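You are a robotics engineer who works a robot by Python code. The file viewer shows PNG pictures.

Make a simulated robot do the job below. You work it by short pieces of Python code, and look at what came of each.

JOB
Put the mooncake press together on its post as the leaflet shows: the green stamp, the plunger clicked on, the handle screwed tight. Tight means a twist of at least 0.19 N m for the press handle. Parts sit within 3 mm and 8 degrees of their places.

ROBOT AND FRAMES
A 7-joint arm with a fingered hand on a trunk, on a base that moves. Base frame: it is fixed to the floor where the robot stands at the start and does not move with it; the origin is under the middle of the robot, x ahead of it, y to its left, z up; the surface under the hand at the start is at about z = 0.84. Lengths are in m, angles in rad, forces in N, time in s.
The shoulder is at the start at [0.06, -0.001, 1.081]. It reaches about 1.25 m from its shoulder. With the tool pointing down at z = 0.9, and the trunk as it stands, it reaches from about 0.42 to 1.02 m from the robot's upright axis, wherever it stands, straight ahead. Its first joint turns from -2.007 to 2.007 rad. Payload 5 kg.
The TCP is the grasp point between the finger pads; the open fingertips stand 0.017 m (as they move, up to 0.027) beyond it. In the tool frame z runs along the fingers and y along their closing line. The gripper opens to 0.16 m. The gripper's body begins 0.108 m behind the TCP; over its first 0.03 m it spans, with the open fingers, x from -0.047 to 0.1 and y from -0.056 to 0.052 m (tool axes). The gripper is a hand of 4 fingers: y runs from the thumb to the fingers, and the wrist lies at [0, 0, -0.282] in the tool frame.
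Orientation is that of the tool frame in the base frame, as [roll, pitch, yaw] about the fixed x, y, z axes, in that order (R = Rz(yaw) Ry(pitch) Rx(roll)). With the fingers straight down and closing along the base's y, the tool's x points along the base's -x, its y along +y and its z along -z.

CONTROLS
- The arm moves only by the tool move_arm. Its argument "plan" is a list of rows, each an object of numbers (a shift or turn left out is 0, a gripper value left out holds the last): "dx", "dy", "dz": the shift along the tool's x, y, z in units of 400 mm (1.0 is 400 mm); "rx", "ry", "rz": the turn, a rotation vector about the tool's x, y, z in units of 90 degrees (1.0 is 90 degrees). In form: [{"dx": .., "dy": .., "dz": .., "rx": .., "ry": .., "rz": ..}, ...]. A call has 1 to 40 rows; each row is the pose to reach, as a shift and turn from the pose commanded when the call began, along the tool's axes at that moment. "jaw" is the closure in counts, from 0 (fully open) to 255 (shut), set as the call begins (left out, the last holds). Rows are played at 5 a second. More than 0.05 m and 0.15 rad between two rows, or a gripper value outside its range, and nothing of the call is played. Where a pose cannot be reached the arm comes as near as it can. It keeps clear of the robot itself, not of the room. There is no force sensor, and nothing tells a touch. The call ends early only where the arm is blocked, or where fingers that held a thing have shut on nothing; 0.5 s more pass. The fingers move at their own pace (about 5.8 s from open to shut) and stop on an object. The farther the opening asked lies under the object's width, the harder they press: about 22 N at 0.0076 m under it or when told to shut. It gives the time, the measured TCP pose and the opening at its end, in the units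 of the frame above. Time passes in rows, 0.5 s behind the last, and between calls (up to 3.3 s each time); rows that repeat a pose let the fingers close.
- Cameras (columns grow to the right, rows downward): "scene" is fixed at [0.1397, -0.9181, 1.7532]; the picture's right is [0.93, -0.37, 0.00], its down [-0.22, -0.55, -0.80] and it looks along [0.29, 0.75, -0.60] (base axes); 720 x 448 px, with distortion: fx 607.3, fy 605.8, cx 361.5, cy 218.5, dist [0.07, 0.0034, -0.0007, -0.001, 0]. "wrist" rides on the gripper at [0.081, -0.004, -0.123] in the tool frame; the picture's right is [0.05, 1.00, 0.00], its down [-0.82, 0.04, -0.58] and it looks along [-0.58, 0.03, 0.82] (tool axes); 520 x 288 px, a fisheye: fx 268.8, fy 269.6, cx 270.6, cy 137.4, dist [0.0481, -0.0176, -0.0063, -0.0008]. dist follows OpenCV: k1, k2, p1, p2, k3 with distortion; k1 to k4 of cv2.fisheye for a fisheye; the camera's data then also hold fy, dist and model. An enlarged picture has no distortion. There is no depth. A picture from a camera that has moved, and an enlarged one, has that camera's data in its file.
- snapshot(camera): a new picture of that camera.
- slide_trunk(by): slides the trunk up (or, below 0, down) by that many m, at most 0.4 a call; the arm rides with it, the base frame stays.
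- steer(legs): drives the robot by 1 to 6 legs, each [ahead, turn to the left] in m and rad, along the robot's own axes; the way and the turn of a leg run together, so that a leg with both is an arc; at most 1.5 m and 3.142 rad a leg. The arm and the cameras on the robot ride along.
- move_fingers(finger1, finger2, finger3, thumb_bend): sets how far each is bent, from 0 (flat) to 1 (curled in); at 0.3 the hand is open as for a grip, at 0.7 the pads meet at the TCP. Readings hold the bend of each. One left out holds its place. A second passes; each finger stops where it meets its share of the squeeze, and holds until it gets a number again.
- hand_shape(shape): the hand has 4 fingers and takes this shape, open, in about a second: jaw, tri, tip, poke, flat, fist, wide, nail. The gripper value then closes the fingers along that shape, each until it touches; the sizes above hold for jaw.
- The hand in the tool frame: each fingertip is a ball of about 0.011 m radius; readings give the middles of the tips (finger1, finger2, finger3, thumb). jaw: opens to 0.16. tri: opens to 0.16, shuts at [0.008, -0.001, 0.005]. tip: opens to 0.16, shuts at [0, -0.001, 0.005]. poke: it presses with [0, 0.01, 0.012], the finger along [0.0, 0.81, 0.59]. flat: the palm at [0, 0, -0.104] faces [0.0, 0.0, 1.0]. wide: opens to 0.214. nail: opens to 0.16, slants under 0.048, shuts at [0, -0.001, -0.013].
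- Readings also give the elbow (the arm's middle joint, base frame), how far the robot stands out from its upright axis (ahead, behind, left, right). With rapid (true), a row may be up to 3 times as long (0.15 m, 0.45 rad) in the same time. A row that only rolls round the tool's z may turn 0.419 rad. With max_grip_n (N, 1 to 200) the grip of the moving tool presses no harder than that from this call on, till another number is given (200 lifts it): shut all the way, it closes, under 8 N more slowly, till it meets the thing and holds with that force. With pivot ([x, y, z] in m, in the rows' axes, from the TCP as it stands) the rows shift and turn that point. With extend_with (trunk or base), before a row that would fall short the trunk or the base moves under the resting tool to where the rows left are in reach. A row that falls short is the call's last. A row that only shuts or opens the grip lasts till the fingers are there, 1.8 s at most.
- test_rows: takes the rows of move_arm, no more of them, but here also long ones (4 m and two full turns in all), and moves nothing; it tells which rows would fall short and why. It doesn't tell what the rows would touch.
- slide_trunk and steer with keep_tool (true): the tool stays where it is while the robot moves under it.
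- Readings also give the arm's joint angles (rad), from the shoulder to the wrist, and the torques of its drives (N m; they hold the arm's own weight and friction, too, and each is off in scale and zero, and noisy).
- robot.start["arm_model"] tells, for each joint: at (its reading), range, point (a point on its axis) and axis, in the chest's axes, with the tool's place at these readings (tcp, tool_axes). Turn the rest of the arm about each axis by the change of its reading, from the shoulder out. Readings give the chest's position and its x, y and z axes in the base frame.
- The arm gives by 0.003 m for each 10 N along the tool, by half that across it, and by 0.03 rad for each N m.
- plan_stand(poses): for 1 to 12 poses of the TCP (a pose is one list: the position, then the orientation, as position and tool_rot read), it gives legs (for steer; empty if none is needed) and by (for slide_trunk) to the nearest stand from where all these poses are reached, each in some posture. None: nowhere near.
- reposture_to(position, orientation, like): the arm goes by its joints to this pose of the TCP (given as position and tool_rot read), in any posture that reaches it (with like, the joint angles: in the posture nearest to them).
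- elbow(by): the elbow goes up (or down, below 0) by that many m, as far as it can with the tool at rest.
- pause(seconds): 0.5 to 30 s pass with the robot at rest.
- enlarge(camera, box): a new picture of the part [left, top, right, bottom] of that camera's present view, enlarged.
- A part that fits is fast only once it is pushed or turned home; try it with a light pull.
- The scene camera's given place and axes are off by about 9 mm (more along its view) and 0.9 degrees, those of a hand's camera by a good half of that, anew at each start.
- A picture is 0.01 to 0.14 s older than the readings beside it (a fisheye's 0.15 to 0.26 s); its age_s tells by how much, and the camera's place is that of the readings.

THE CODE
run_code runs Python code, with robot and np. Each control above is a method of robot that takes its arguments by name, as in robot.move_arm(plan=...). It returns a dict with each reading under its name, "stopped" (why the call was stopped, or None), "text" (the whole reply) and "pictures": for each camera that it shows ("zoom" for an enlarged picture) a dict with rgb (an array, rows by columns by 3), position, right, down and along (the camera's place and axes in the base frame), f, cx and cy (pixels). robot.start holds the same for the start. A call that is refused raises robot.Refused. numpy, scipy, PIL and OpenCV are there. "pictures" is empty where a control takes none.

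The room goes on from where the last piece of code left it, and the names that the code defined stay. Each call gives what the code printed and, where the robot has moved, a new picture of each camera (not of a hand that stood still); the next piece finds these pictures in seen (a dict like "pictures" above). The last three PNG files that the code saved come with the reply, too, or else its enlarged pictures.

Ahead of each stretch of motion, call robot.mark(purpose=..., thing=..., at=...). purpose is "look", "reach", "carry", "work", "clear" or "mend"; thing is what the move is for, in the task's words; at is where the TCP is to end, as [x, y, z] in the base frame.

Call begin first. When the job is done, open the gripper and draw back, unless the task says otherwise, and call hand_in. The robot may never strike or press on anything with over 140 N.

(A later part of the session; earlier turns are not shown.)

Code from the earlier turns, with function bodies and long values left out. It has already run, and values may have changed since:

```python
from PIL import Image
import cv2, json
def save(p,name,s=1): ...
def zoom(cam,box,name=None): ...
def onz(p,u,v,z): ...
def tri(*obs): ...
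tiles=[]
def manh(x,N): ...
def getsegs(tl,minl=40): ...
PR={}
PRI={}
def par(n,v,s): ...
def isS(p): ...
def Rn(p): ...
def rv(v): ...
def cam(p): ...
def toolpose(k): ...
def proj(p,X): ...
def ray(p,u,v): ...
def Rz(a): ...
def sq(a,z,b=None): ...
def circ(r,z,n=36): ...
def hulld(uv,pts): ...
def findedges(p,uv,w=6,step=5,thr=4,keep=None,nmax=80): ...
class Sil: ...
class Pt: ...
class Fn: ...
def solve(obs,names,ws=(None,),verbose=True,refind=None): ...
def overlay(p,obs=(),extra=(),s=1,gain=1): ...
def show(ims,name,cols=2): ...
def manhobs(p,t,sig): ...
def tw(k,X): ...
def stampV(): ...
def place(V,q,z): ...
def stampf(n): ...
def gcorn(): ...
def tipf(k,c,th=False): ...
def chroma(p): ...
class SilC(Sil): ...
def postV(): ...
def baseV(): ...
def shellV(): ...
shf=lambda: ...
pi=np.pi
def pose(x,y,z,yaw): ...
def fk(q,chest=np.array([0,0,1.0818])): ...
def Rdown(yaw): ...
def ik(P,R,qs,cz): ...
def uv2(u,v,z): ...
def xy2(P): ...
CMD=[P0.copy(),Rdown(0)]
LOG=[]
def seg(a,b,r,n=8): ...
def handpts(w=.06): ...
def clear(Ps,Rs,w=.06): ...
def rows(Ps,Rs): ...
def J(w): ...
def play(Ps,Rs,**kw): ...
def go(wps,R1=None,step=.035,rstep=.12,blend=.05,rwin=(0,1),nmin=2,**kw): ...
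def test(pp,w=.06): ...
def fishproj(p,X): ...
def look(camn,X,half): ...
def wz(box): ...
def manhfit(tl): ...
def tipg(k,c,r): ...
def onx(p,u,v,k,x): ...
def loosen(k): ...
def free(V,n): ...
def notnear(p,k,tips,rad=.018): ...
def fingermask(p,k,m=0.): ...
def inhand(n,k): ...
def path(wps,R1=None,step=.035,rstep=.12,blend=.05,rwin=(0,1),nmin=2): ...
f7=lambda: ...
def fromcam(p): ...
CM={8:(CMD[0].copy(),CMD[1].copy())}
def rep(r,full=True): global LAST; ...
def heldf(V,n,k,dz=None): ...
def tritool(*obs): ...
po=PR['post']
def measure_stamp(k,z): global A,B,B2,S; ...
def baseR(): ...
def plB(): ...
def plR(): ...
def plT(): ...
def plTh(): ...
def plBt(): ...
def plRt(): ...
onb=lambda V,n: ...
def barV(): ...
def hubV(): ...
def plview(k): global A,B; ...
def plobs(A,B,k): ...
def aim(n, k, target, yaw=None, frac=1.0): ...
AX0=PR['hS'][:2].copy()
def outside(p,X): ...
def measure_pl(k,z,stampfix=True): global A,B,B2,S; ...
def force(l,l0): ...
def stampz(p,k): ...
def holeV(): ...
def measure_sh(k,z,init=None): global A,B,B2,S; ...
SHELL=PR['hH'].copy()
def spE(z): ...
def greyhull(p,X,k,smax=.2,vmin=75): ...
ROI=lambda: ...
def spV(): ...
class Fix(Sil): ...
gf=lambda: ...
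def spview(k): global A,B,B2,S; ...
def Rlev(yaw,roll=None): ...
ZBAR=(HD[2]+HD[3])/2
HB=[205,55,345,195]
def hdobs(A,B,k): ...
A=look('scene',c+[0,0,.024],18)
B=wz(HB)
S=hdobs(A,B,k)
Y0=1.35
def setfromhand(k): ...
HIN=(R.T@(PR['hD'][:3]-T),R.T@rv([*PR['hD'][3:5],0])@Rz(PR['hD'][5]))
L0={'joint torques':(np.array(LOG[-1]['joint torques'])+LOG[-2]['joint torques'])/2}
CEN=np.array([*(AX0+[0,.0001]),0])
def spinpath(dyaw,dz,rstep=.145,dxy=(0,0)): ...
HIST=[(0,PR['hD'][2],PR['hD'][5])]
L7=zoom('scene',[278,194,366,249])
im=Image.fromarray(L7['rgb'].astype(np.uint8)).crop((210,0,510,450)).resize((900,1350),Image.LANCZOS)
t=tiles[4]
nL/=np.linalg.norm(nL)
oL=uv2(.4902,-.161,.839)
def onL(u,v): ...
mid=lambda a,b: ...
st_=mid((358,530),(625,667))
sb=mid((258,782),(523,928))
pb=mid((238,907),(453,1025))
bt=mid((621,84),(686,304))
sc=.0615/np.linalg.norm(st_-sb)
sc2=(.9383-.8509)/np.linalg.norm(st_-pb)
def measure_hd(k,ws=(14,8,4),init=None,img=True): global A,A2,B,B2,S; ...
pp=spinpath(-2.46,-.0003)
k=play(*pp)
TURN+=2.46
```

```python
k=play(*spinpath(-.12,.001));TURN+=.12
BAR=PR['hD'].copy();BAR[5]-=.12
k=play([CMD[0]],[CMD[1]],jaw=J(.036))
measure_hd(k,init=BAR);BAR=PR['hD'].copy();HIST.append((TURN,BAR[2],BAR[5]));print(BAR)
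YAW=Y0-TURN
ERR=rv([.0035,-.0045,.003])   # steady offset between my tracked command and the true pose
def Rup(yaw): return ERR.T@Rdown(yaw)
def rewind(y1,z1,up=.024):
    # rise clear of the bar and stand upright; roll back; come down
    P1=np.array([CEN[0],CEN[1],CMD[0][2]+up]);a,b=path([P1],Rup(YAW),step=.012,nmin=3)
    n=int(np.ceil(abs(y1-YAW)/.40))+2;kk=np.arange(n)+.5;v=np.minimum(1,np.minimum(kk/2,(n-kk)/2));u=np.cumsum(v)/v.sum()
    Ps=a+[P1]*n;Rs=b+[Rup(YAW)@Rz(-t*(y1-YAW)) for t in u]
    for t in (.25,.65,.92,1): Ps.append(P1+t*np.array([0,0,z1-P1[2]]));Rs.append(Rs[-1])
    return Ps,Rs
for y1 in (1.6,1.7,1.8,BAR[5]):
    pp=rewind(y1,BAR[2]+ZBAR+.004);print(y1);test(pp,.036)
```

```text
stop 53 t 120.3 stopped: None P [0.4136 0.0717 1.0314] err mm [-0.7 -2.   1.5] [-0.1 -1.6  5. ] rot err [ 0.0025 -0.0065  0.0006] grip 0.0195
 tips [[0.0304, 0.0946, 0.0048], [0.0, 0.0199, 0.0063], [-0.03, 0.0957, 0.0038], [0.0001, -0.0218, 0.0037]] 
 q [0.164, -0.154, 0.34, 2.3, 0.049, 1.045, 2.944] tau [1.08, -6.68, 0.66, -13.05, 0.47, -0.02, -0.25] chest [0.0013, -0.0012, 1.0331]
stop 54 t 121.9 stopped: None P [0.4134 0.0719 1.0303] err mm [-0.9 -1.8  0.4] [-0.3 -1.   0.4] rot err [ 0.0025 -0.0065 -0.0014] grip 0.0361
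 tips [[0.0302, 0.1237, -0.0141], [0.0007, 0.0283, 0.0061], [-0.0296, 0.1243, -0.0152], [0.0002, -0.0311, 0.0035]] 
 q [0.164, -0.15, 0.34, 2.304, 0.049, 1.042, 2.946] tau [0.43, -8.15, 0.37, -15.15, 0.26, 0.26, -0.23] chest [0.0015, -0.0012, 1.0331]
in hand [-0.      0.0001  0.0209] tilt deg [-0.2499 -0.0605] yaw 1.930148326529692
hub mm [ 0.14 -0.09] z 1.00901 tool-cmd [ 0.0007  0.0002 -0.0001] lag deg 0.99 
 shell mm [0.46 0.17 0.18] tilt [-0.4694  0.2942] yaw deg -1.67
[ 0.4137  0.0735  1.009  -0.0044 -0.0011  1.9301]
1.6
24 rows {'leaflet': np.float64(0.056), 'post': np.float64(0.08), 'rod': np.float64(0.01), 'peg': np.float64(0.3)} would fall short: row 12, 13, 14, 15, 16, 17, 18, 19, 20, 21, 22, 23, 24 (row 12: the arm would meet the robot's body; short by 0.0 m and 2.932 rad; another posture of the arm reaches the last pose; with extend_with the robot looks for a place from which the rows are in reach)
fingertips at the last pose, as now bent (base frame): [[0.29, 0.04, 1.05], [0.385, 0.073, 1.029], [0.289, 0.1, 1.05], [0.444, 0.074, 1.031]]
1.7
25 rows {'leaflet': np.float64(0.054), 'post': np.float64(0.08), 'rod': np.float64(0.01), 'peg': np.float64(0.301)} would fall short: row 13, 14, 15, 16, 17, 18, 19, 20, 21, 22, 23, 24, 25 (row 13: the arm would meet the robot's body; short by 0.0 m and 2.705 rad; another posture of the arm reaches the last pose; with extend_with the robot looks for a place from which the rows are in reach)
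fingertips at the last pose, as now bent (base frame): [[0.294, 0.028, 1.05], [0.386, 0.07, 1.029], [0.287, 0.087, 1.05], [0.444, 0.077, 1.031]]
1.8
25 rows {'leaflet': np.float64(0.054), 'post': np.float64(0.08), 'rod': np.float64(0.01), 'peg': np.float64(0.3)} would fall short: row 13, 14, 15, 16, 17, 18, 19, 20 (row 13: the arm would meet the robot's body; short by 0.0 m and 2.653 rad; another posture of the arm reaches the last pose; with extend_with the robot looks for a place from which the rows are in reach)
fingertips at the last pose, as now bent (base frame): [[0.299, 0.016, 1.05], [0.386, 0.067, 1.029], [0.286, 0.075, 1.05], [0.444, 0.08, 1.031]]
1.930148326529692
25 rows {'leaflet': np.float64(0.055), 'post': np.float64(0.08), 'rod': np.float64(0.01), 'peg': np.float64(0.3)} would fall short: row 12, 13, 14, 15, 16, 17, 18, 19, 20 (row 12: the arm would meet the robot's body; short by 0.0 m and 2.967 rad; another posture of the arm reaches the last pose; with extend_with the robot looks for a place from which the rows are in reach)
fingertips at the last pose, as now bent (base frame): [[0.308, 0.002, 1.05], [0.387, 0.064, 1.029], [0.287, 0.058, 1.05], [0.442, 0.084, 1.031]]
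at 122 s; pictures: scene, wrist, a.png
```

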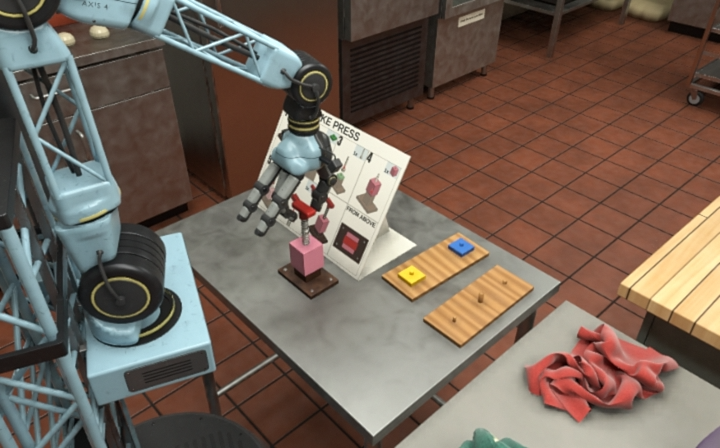

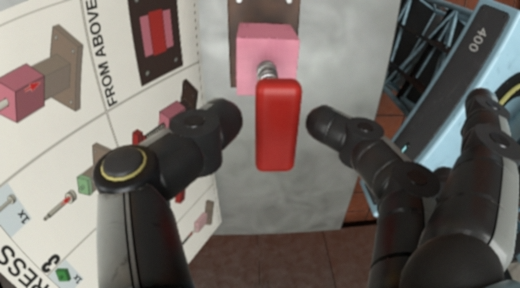

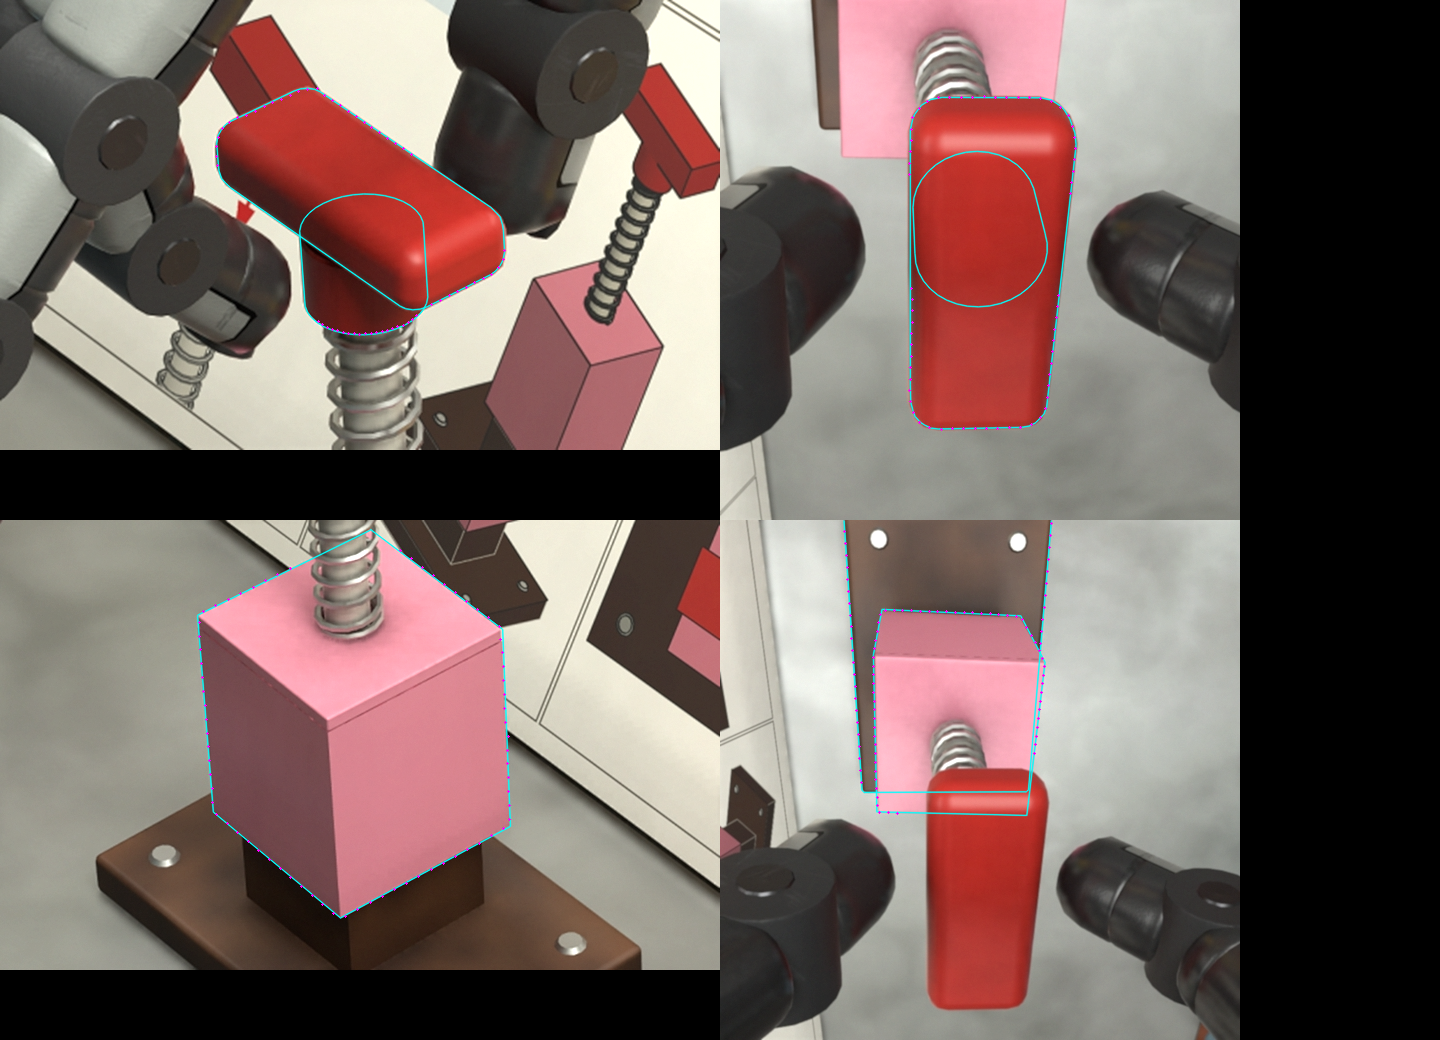

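```python
ev=np.array([cv2.Rodrigues(toolpose(j)[1]@CM[j][1].T)[0].ravel() for j in (48,49,50,51,52,54)]);print(ev,ev.mean(0));ERR=rv(ev.mean(0))
def rollrows(dyaw,rmax=.38):
    for n in range(1,41):
        kk=np.arange(n)+.5;v=np.minimum(np.minimum(1,kk/2),np.sin(np.minimum(1,(n-kk)/3.5)*pi/2)**2);u=np.cumsum(v)/v.sum()
        if np.diff(np.r_[0,u]).max()*abs(dyaw)<=rmax: break
    return [{'rz':float(-a*dyaw/(pi/2))} for a in u]
def playrows(rw,**kw):
    global YAW
    r=robot.move_arm(plan=rw,**kw);l=rw[-1]
    CMD[0]=CMD[0]+CMD[1]@(np.array([l.get(a,0) for a in('dx','dy','dz')])*.4);CMD[1]=CMD[1]@Rz(l.get('rz',0)*pi/2);YAW-=l.get('rz',0)*pi/2
    return rep(r)
CEN[:2]=AX0+[-.0002,0]
k=go([[CEN[0],CEN[1],BAR[2]+.0286+.025]],Rup(YAW),step=.012,nmin=3)
def downrows(rw,dz): return rw+[{'rz':rw[-1]['rz'],'dz':float(t*dz/.4)} for t in (.25,.65,.92,1)]
for y1 in (1.6,1.7,1.8,BAR[5]):
    rw=downrows(rollrows(y1-YAW),.027);print(y1,len(rw),robot.test_rows(plan=rw)['text'])
```

```text
[[ 0.0032 -0.007   0.0043]
 [ 0.0053 -0.0064  0.0027]
 [ 0.0056 -0.0071  0.0039]
 [ 0.0017 -0.004   0.0072]
 [ 0.0048 -0.0069  0.0056]
 [ 0.0011 -0.007  -0.0005]] [ 0.0036 -0.0064  0.0038]
stop 55 t 124.1 stopped: None P [0.4139 0.0732 1.0636] err mm [ 0.5 -0.4  1. ] [0.3 0.7 0.9] rot err [ 0.0032 -0.0083  0.0029] grip 0.0361
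 tips [[0.0302, 0.1237, -0.0141], [0.0007, 0.0283, 0.0061], [-0.0304, 0.1242, -0.0141], [0.0002, -0.0311, 0.0035]] 
 q [0.028, -0.22, 0.202, 2.288, 0.051, 1.068, 2.946] tau [0.33, -6.73, 0.21, -15.45, 0.38, 0.09, -0.26] chest [0.0013, -0.0012, 1.033]
1.6 23 every row is in reach
fingertips at the last pose, as now bent (base frame): [[0.29, 0.04, 1.051], [0.385, 0.072, 1.03], [0.288, 0.1, 1.05], [0.444, 0.074, 1.032]]
1.7 23 every row is in reach
fingertips at the last pose, as now bent (base frame): [[0.294, 0.028, 1.051], [0.385, 0.07, 1.03], [0.286, 0.087, 1.05], [0.444, 0.077, 1.032]]
1.8 23 would fall short: row 18, 19, 20, 21, 22, 23 (row 18: the arm would meet the robot's body; short by 0.0 m and 0.07 rad; another posture of the arm reaches the last pose; with extend_with the robot looks for a place from which the rows are in reach)
fingertips at the last pose, as now bent (base frame): [[0.299, 0.016, 1.051], [0.386, 0.067, 1.03], [0.285, 0.075, 1.05], [0.443, 0.08, 1.032]]
1.930148326529692 24 would fall short: row 18, 19, 20, 21, 22, 23, 24 (row 18: the arm would meet the robot's body; short by 0.0 m and 0.052 rad; another posture of the arm reaches the last pose; with extend_with the robot looks for a place from which the rows are in reach)
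fingertips at the last pose, as now bent (base frame): [[0.307, 0.002, 1.051], [0.387, 0.063, 1.03], [0.286, 0.058, 1.051], [0.442, 0.084, 1.032]]
at 124 s; pictures: scene, wrist
```

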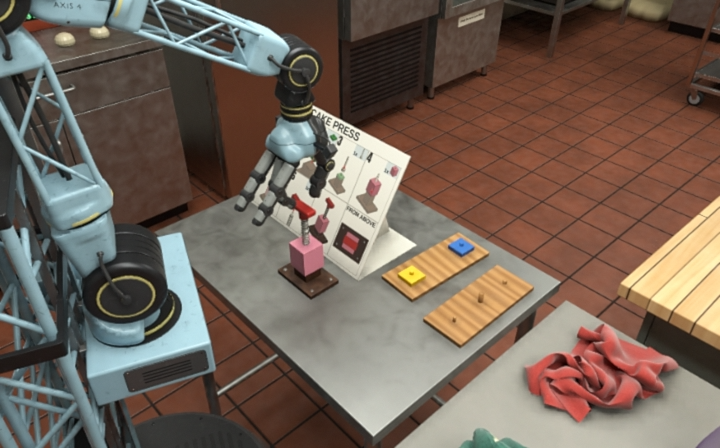

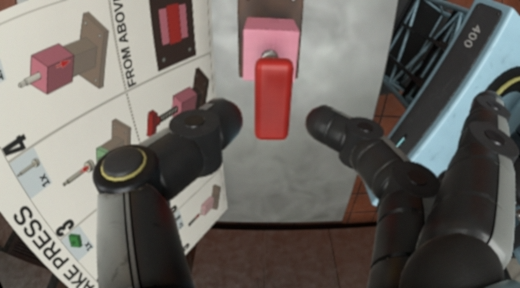

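```python
def regrip(y1,grip=13,pre=.003):
    global k
    k=playrows(downrows(rollrows(y1-YAW),CMD[0][2]+.0006-(BAR[2]+ZBAR+.0048)),jaw=J(.031));assert not LAST['stopped']
    k=playrows([{'dz':0.}]*3+[{'dz':t*pre/.4} for t in (.5,1)],jaw=255,max_grip_n=grip);assert not LAST['stopped']
    print('force',force(LOG[-1],L0))
regrip(1.65)
measure_hd(k,init=BAR,ws=(30,14,8,4))
```

```text
stop 56 t 129.6 stopped: None P [0.4141 0.0736 1.0352] err mm [0.9 0.1 0.2] [ 0.7 -0.8  0.7] rot err [ 0.0025 -0.0049  0.0014] grip 0.0301
 tips [[0.0302, 0.1216, -0.0121], [0.0007, 0.0268, 0.0062], [-0.03, 0.1239, -0.0152], [0.0003, -0.0284, 0.0042]] 
 q [-0.476, -0.19, -0.236, 2.33, -0.056, 0.998, -2.944] tau [0.84, -7.44, 1.76, -14.95, 0.34, 0.15, -0.24] chest [0.0017, -0.0012, 1.0333]
stop 57 t 131.6 stopped: None P [0.4131 0.0733 1.0332] err mm [-0.1 -0.2  1.2] [0.2 0.5 3.7] rot err [ 0.0026 -0.0069  0.0014] grip 0.0213
 tips [[0.03, 0.0971, 0.003], [0.0, 0.0206, 0.0062], [-0.0292, 0.0992, 0.0032], [0.0001, -0.022, 0.0044]] 
 q [-0.476, -0.188, -0.236, 2.332, -0.056, 0.995, -2.944] tau [0.11, -5.64, 2.1, -12.87, 0.68, 0.27, -0.17] chest [0.0014, -0.0013, 1.0334]
force [ 0.3193 -1.1089  6.3799]
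in hand [0.0002 0.0008 0.0249] tilt deg [-0.5051 -0.1303] yaw 1.9018583716950606
hub mm [-0.46  0.15] z 1.00890 tool-cmd [0.0007 0.0006 0.0018] lag deg 14.44 
 shell mm [ 0.44 -0.25  0.32] tilt [-0.3812 -0.0947] yaw deg -2.90
at 132 s; pictures: scene, wrist, a.png
```

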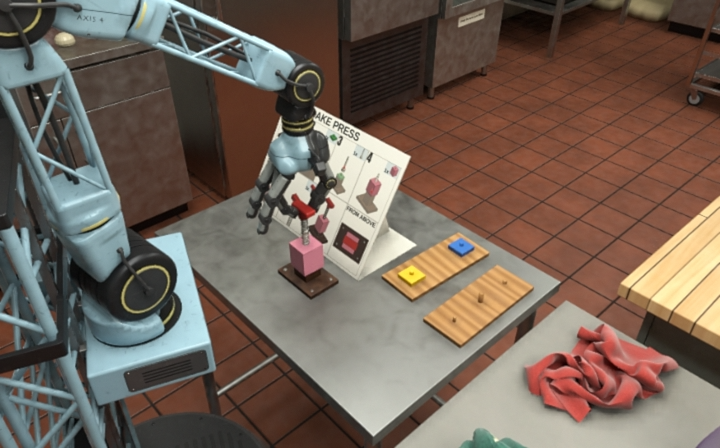

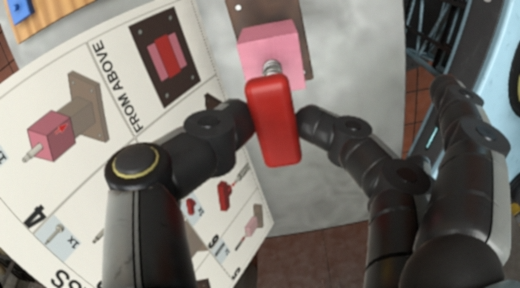

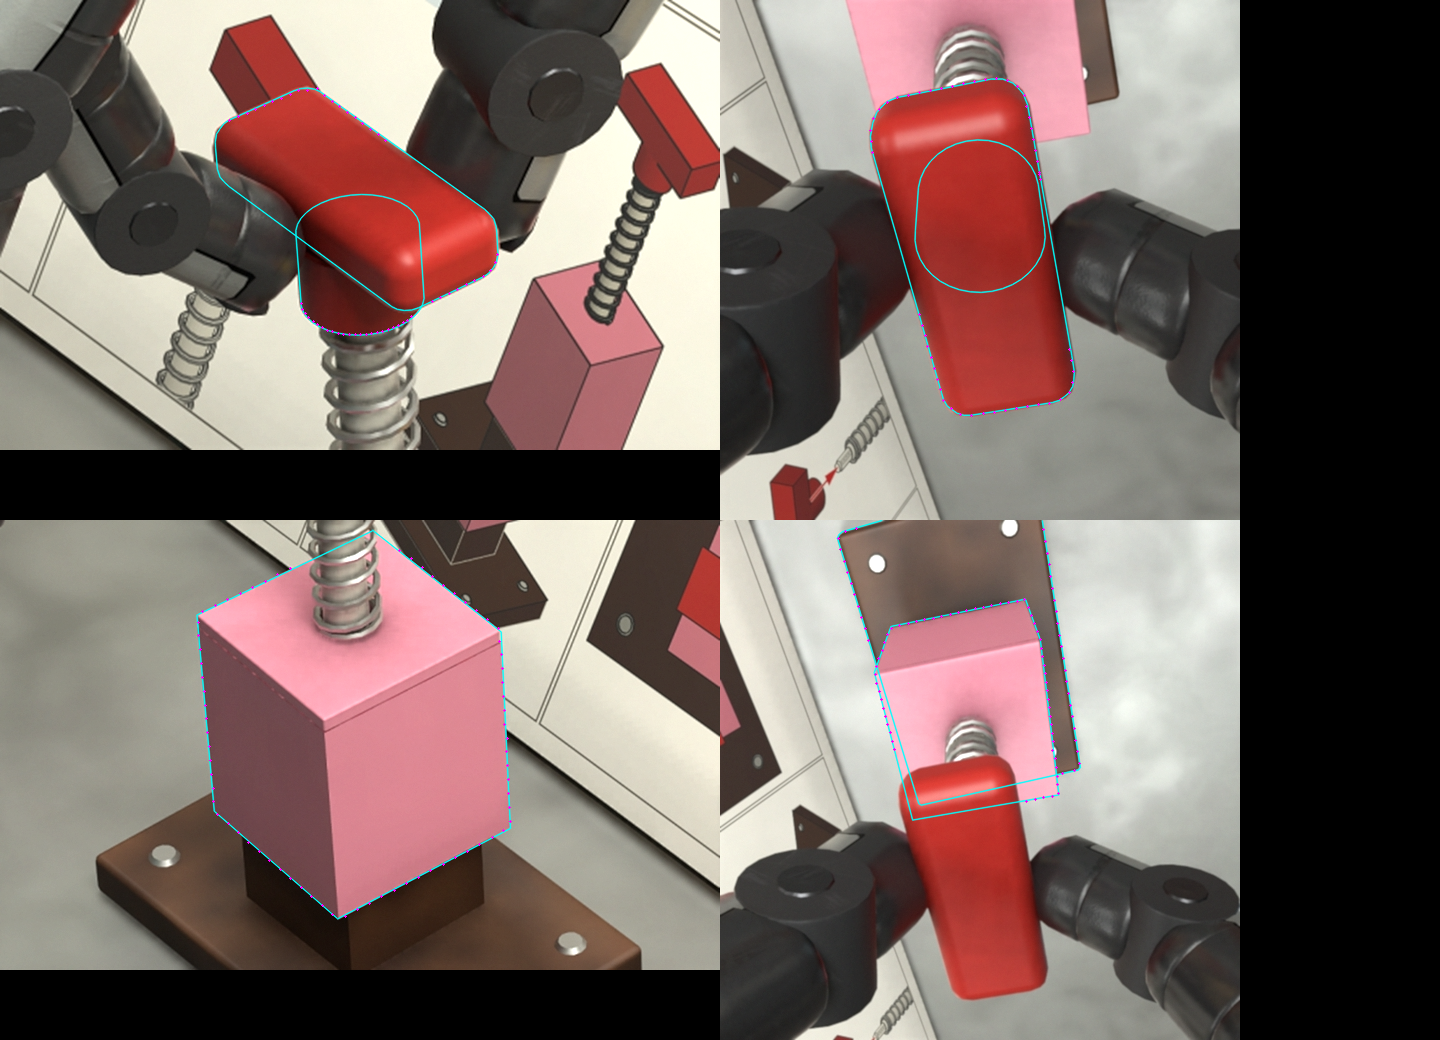

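```python
def stroke(dyaw,pre,rmax=.3,**kw):
    global k,TURN,BAR
    rw=[{'dz':pre/.4}]+[dict(r,dz=pre/.4) for r in rollrows(-dyaw,rmax)] if pre else rollrows(-dyaw,rmax)
    t=robot.test_rows(plan=rw)['text'];assert 'every row' in t,t
    B0=PR['hD'].copy();k=playrows(rw,**kw);print('force',force(LOG[-1],L0))
    i=B0.copy();i[5]-=dyaw;i[2]-=dyaw/2/pi*.002;i[:2]=AX0;i[3:5]=0
    measure_hd(k,init=i,ws=(30,14,8,4));BAR=PR['hD'].copy();TURN+=B0[5]-BAR[5];HIST.append((TURN,BAR[2],BAR[5]));print(np.array(HIST))
TURN+=.028
stroke(6.02,.0015)
```

```text
stop 58 t 136.6 stopped: None P [0.4138 0.0724 1.0327] err mm [ 0.6 -1.1  2.2] [-0.  -1.2  3.7] rot err [-0.0007 -0.0063  0.0033] grip 0.0216
 tips [[0.03, 0.0951, 0.0043], [0.0, 0.0206, 0.0062], [-0.0292, 0.0992, 0.0032], [0.0001, -0.022, 0.0044]] 
 q [0.29, -0.202, 0.442, 2.334, 0.098, 0.997, 2.889] tau [1.0, -4.44, 0.13, -13.42, 0.33, 0.26, -0.18] chest [0.0015, -0.0013, 1.0333]
force [-0.482   1.2024  6.6271]
in hand [0.0001 0.0009 0.0245] tilt deg [-0.2882  0.1086] yaw -4.121179087710902
hub mm [-0.3  -0.25] z 1.00771 tool-cmd [0.0009 0.0004 0.0018] lag deg 14.02 
 shell mm [ 0.38 -0.19  0.12] tilt [-0.5786  0.2035] yaw deg -3.35
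[[ 0.      1.011   1.3551]
 [ 3.1416  1.0099 -1.7727]
 [ 5.6016  1.0091  2.0526]
 [ 5.7216  1.009   1.9301]
 [11.7726  1.0077 -4.1212]]
at 137 s; pictures: scene, wrist, a.png
```

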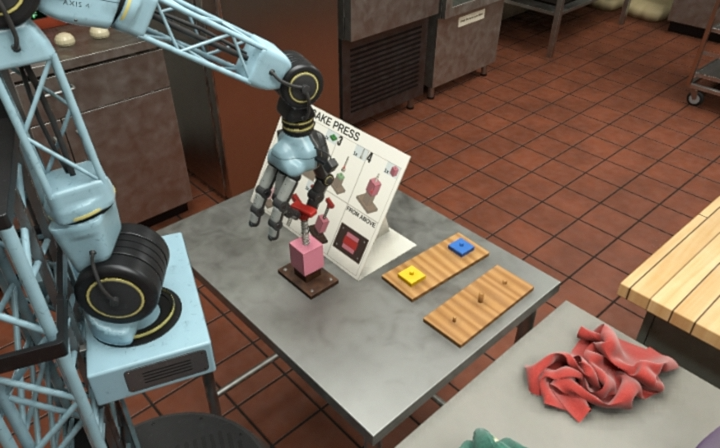

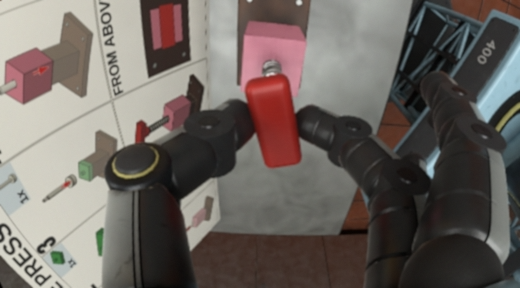

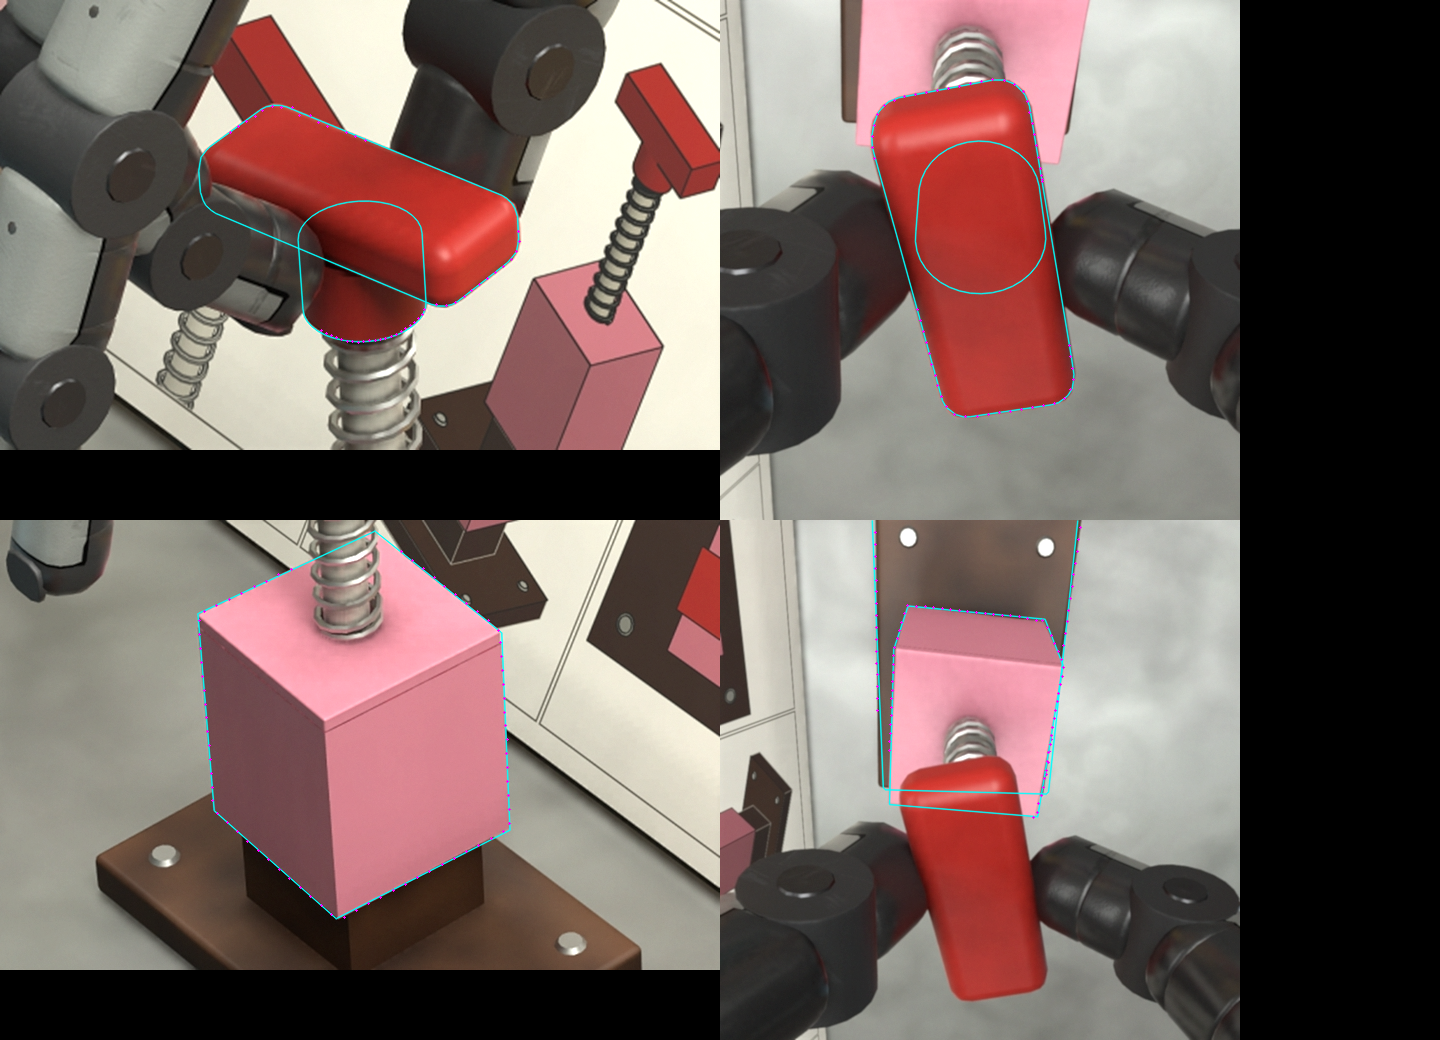

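```python
def release_up():
    global k
    k=playrows([{'dz':0.}],jaw=J(.033));assert LAST['grip_width']>.028
def regrip2(y1,grip,pre):
    global k
    up=BAR[2]+.0286+.025-CMD[0][2];dn=CMD[0][2]+.0006-(BAR[2]+ZBAR+.0042);rr=rollrows(y1-YAW)
    rw=[{'dz':-t*up/.4} for t in (.2,.6,.92,1)]+[dict(r,dz=-up/.4) for r in rr]+[dict(rr[-1],dz=(-up+t*(up+dn))/.4) for t in (.25,.65,.92,1)]
    t=robot.test_rows(plan=rw)['text'];assert 'every row' in t,t
    k=playrows(rw);assert not LAST['stopped']
    k=playrows([{'dz':0.}]*3+[{'dz':t*pre/.4} for t in (.5,1)],jaw=255,max_grip_n=grip);assert not LAST['stopped']
    print('force',force(LOG[-1],L0))
release_up();regrip2(BAR[5]+pi,10,.0032)
measure_hd(k,init=BAR,ws=(20,8,4),img=False)
stroke(2.4,0)
```

```text
stop 59 t 138.1 stopped: None P [0.4134 0.0733 1.0315] err mm [ 0.2 -0.2  1. ] [-0.8  0.5 -0.2] rot err [ 0.0005 -0.0037  0.0033] grip 0.0336
 tips [[0.0304, 0.1176, -0.009], [0.0006, 0.0268, 0.0062], [-0.0305, 0.1172, -0.0086], [0.0004, -0.0289, 0.0033]] 
 q [0.29, -0.201, 0.442, 2.337, 0.098, 0.991, 2.889] tau [0.5, -5.58, -0.48, -15.47, 0.24, 0.15, -0.24] chest [0.0016, -0.0013, 1.0333]
stop 60 t 143.8 stopped: None P [0.4128 0.0742 1.033 ] err mm [-0.4  0.7 -0.1] [-0.1  1.2  0.7] rot err [ 0.003  -0.0037 -0.0022] grip 0.0336
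 tips [[0.0301, 0.1238, -0.0125], [0.0006, 0.0268, 0.0062], [-0.0294, 0.123, -0.0129], [0.0004, -0.0289, 0.0033]] 
 q [-0.424, -0.187, -0.188, 2.332, -0.042, 0.993, -0.325] tau [0.32, -8.78, 2.12, -15.22, 0.38, -0.04, -0.21] chest [0.0016, -0.0013, 1.033]
stop 61 t 146.1 stopped: None P [0.414  0.0734 1.0315] err mm [ 0.8 -0.1  1.6] [-1.2  0.5  2.1] rot err [ 0.0041 -0.0054 -0.0022] grip 0.0215
 tips [[0.0303, 0.0979, 0.0032], [-0.0003, 0.0195, 0.0048], [-0.0296, 0.0982, 0.0034], [0.0, -0.0222, 0.0041]] 
 q [-0.424, -0.185, -0.19, 2.335, -0.042, 0.99, -0.328] tau [1.08, -6.33, 1.33, -13.83, 0.02, -0.2, -0.18] chest [0.0014, -0.0013, 1.0331]
force [-1.8671  1.1003  5.5873]
in hand [-0.0023  0.0009  0.0242] tilt deg [0.0649 0.1877] yaw -4.121729873435895
hub mm [ 1.  -0.1] z 1.00762 tool-cmd [-0.0005  0.0014  0.002 ] lag deg 0.19 
 shell mm [0.31 0.23 0.05] tilt [-0.0863  0.4333] yaw deg -2.54
stop 62 t 148.5 stopped: None P [0.4141 0.073  1.0312] err mm [ 0.9 -0.5  1.3] [ 0.9 -0.4  1.7] rot err [ 0.0052 -0.0109  0.0038] grip 0.0215
 tips [[0.03, 0.0947, 0.0038], [-0.0003, 0.0195, 0.0048], [-0.0305, 0.0951, 0.0049], [0.0, -0.0222, 0.0041]] 
 q [-0.148, -0.183, 0.054, 2.335, 0.012, 0.986, 2.002] tau [0.59, -6.03, 1.55, -12.48, 0.58, 0.33, -0.28] chest [0.0015, -0.0014, 1.033]
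force [ 0.4201 -0.2739  6.4636]
in hand [-0.0019  0.0011  0.0236] tilt deg [-0.2363 -0.2988] yaw -6.492584010266432
hub mm [-1.43 -0.03] z 1.00778 tool-cmd [0.001  0.0007 0.0015] lag deg 1.44 
 shell mm [0.78 0.03 0.12] tilt [-0.7352 -0.5102] yaw deg -4.08
[[ 0.      1.011   1.3551]
 [ 3.1416  1.0099 -1.7727]
 [ 5.6016  1.0091  2.0526]
 [ 5.7216  1.009   1.9301]
 [11.7726  1.0077 -4.1212]
 [14.1435  1.0078 -6.4926]]
at 149 s; pictures: scene, wrist, a.png
```

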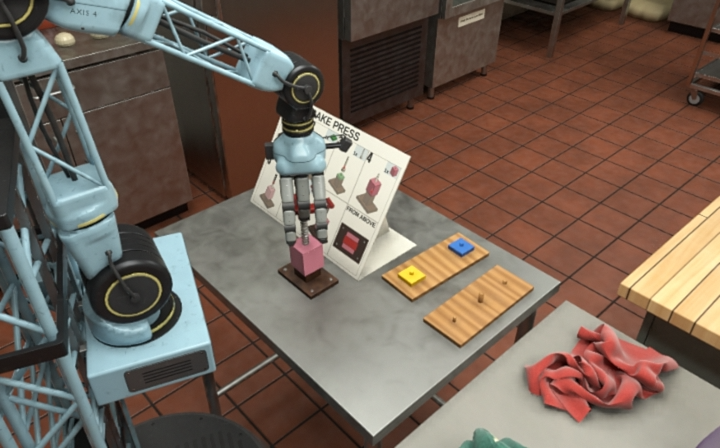

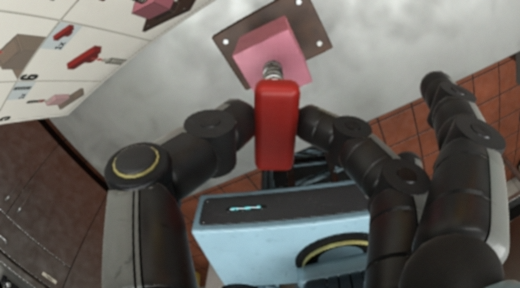

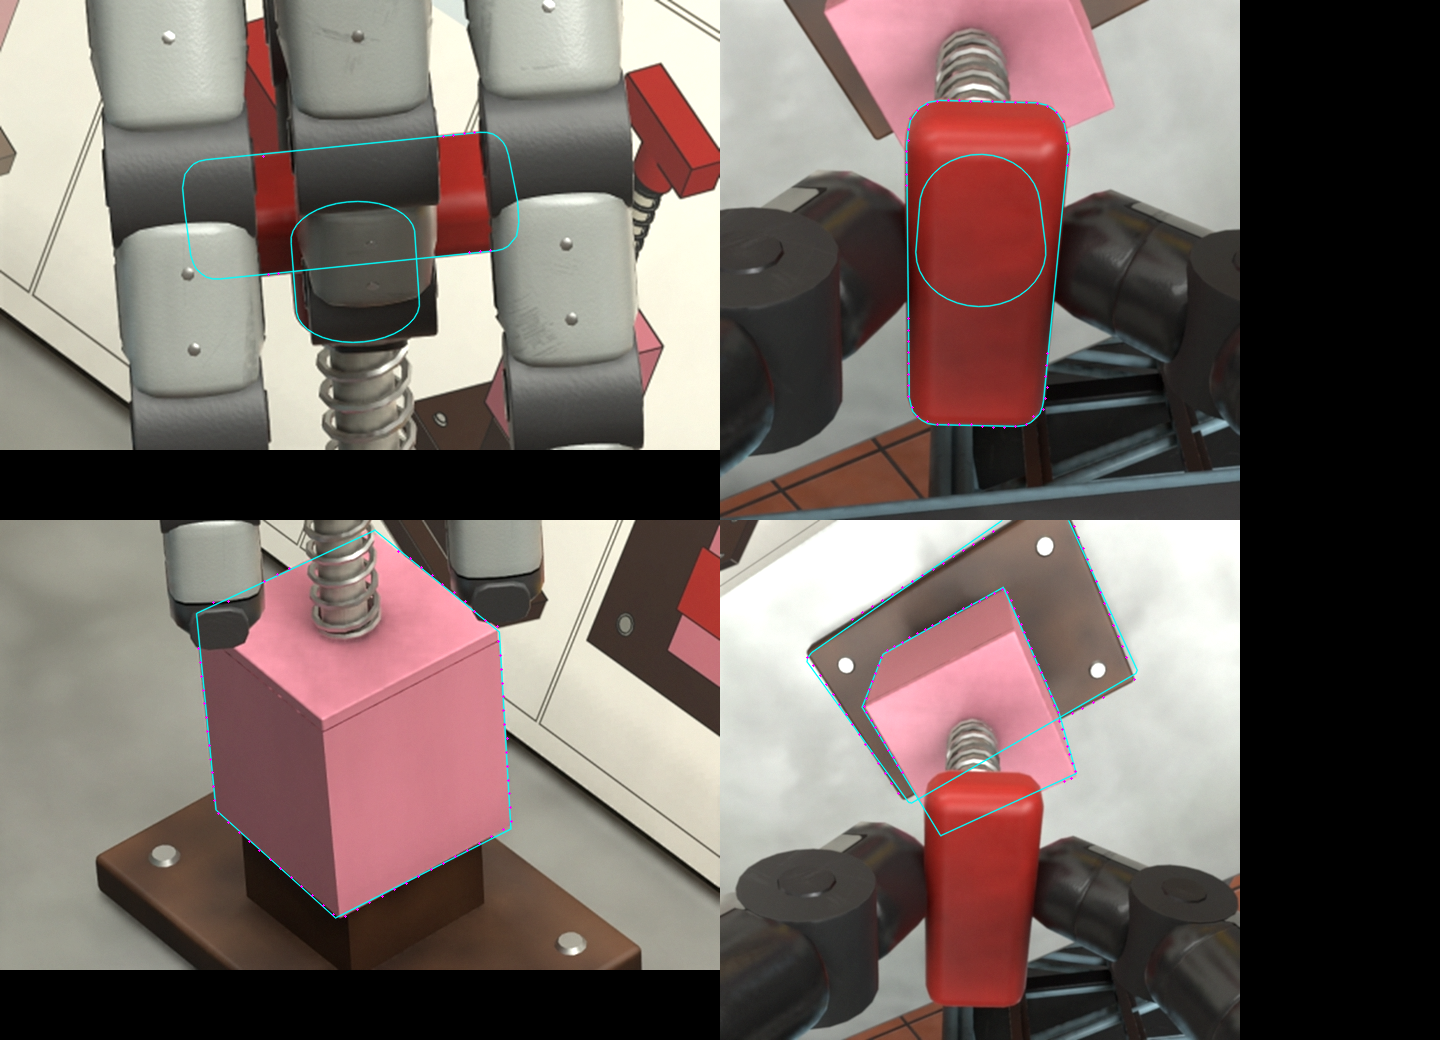

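```python
par('ib',[-.002,.001,.024,0,0,0],[.003,.003,.002,.004,.004,.3])
def wristlag(k,ws=(16,8,4)):
    global Bw,ow
    Bw=wz(HB);ow=SilC(Bw,heldf(barV,'ib',k),1.5,keep=fingermask(Bw,k,-.001));solve([ow],['ib'],ws=ws,verbose=False)
    return -np.degrees(PR['ib'][5])
TAU0=np.mean([l['joint torques'][6] for l in LOG[:48]]);print('wrist zero',TAU0,np.std([l['joint torques'][6] for l in LOG[:48]]))
OFF=np.array([.0005,.0006])
def step(dyaw,dz=0.,**kw):
    global k,YAW
    n=int(np.ceil(abs(dyaw)/.145));ih=np.array([*PR['ib'][:2],0]);Ps=[];Rs=[]
    e0=CMD[0][:2]-(AX0-OFF-(CMD[1]@ih)[:2])
    for t in np.arange(1,n+1)/n:
        R=CMD[1]@Rz(t*dyaw);Rs.append(R);Ps.append(np.array([*(AX0-OFF-(R@ih)[:2]+e0*(1-t)),CMD[0][2]+t*dz]))
    r=robot.move_arm(plan=rows(Ps,Rs),**kw);CMD[0],CMD[1]=Ps[-1],Rs[-1];YAW-=dyaw;k=rep(r,False)
    lag=wristlag(k);tq=r['joint torques'][6]-TAU0
    print('   yaw %.3f q7 %.2f lag %.2f tq %.2f Fz %.1f'%(YAW,r['joint angles'][6],lag,tq,force(LOG[-1],L0)[2]),PR['ib'][:3])
    return lag,tq
LAG0=wristlag(k);print(LAG0,PR['ib'])
def creep(d=.29):
    global TURN
    while LAST['joint angles'][6]+d<2.96:
        lag,tq=step(d,-d/2/pi*.0013);TURN+=d;PR['hD'][5]-=d
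        if lag-LAG0>1.2 or abs(tq)>.11 or LAST['stopped']: return True
    return False
hit=creep();print(hit)
i=PR['hD'].copy();i[:2]=AX0;i[3:5]=0;measure_hd(k,init=i,ws=(30,14,8,4));BAR=PR['hD'].copy()
```

```text
wrist zero -0.23666666666666666 0.02648374763678451
1.4398211572006572 [-0.002   0.001   0.0237 -0.0008  0.0009 -0.0251]
stop 63 t 149.3 stopped: None P [0.4147 0.0722 1.0312] err mm [-0.6 -0.6  1.4] [-0.3 -0.3  2.5] rot err [ 0.0056 -0.0018  0.0008] grip 0.0215
   yaw -3.670 q7 2.28 lag 1.37 tq -0.05 Fz 2.7 [-0.0021  0.001   0.0239]
stop 64 t 150.0 stopped: None P [0.4155 0.0713 1.0315] err mm [ 0.3 -0.9  1.8] [-0.1 -0.6  2.7] rot err [ 0.0062 -0.0048 -0.0012] grip 0.0215
   yaw -3.960 q7 2.56 lag 1.45 tq -0.00 Fz 4.3 [-0.0021  0.001   0.0242]
stop 65 t 150.7 stopped: None P [0.4143 0.0704 1.0313] err mm [-0.6 -1.2  1.6] [-1.  -1.6  3. ] rot err [ 0.0033 -0.0037  0.0018] grip 0.0215
   yaw -4.250 q7 2.84 lag 1.42 tq -0.08 Fz 4.1 [-0.002   0.001   0.0237]
False
in hand [-0.0023  0.0012  0.0241] tilt deg [0.0929 0.2086] yaw -7.364245635428143
hub mm [0.32 0.02] z 1.00707 tool-cmd [0.001  0.0004 0.0015] lag deg 1.38 
 shell mm [ 0.27 -0.2   0.1 ] tilt [-0.5844  0.32  ] yaw deg -4.36
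at 151 s; pictures: scene, wrist, a.png
```

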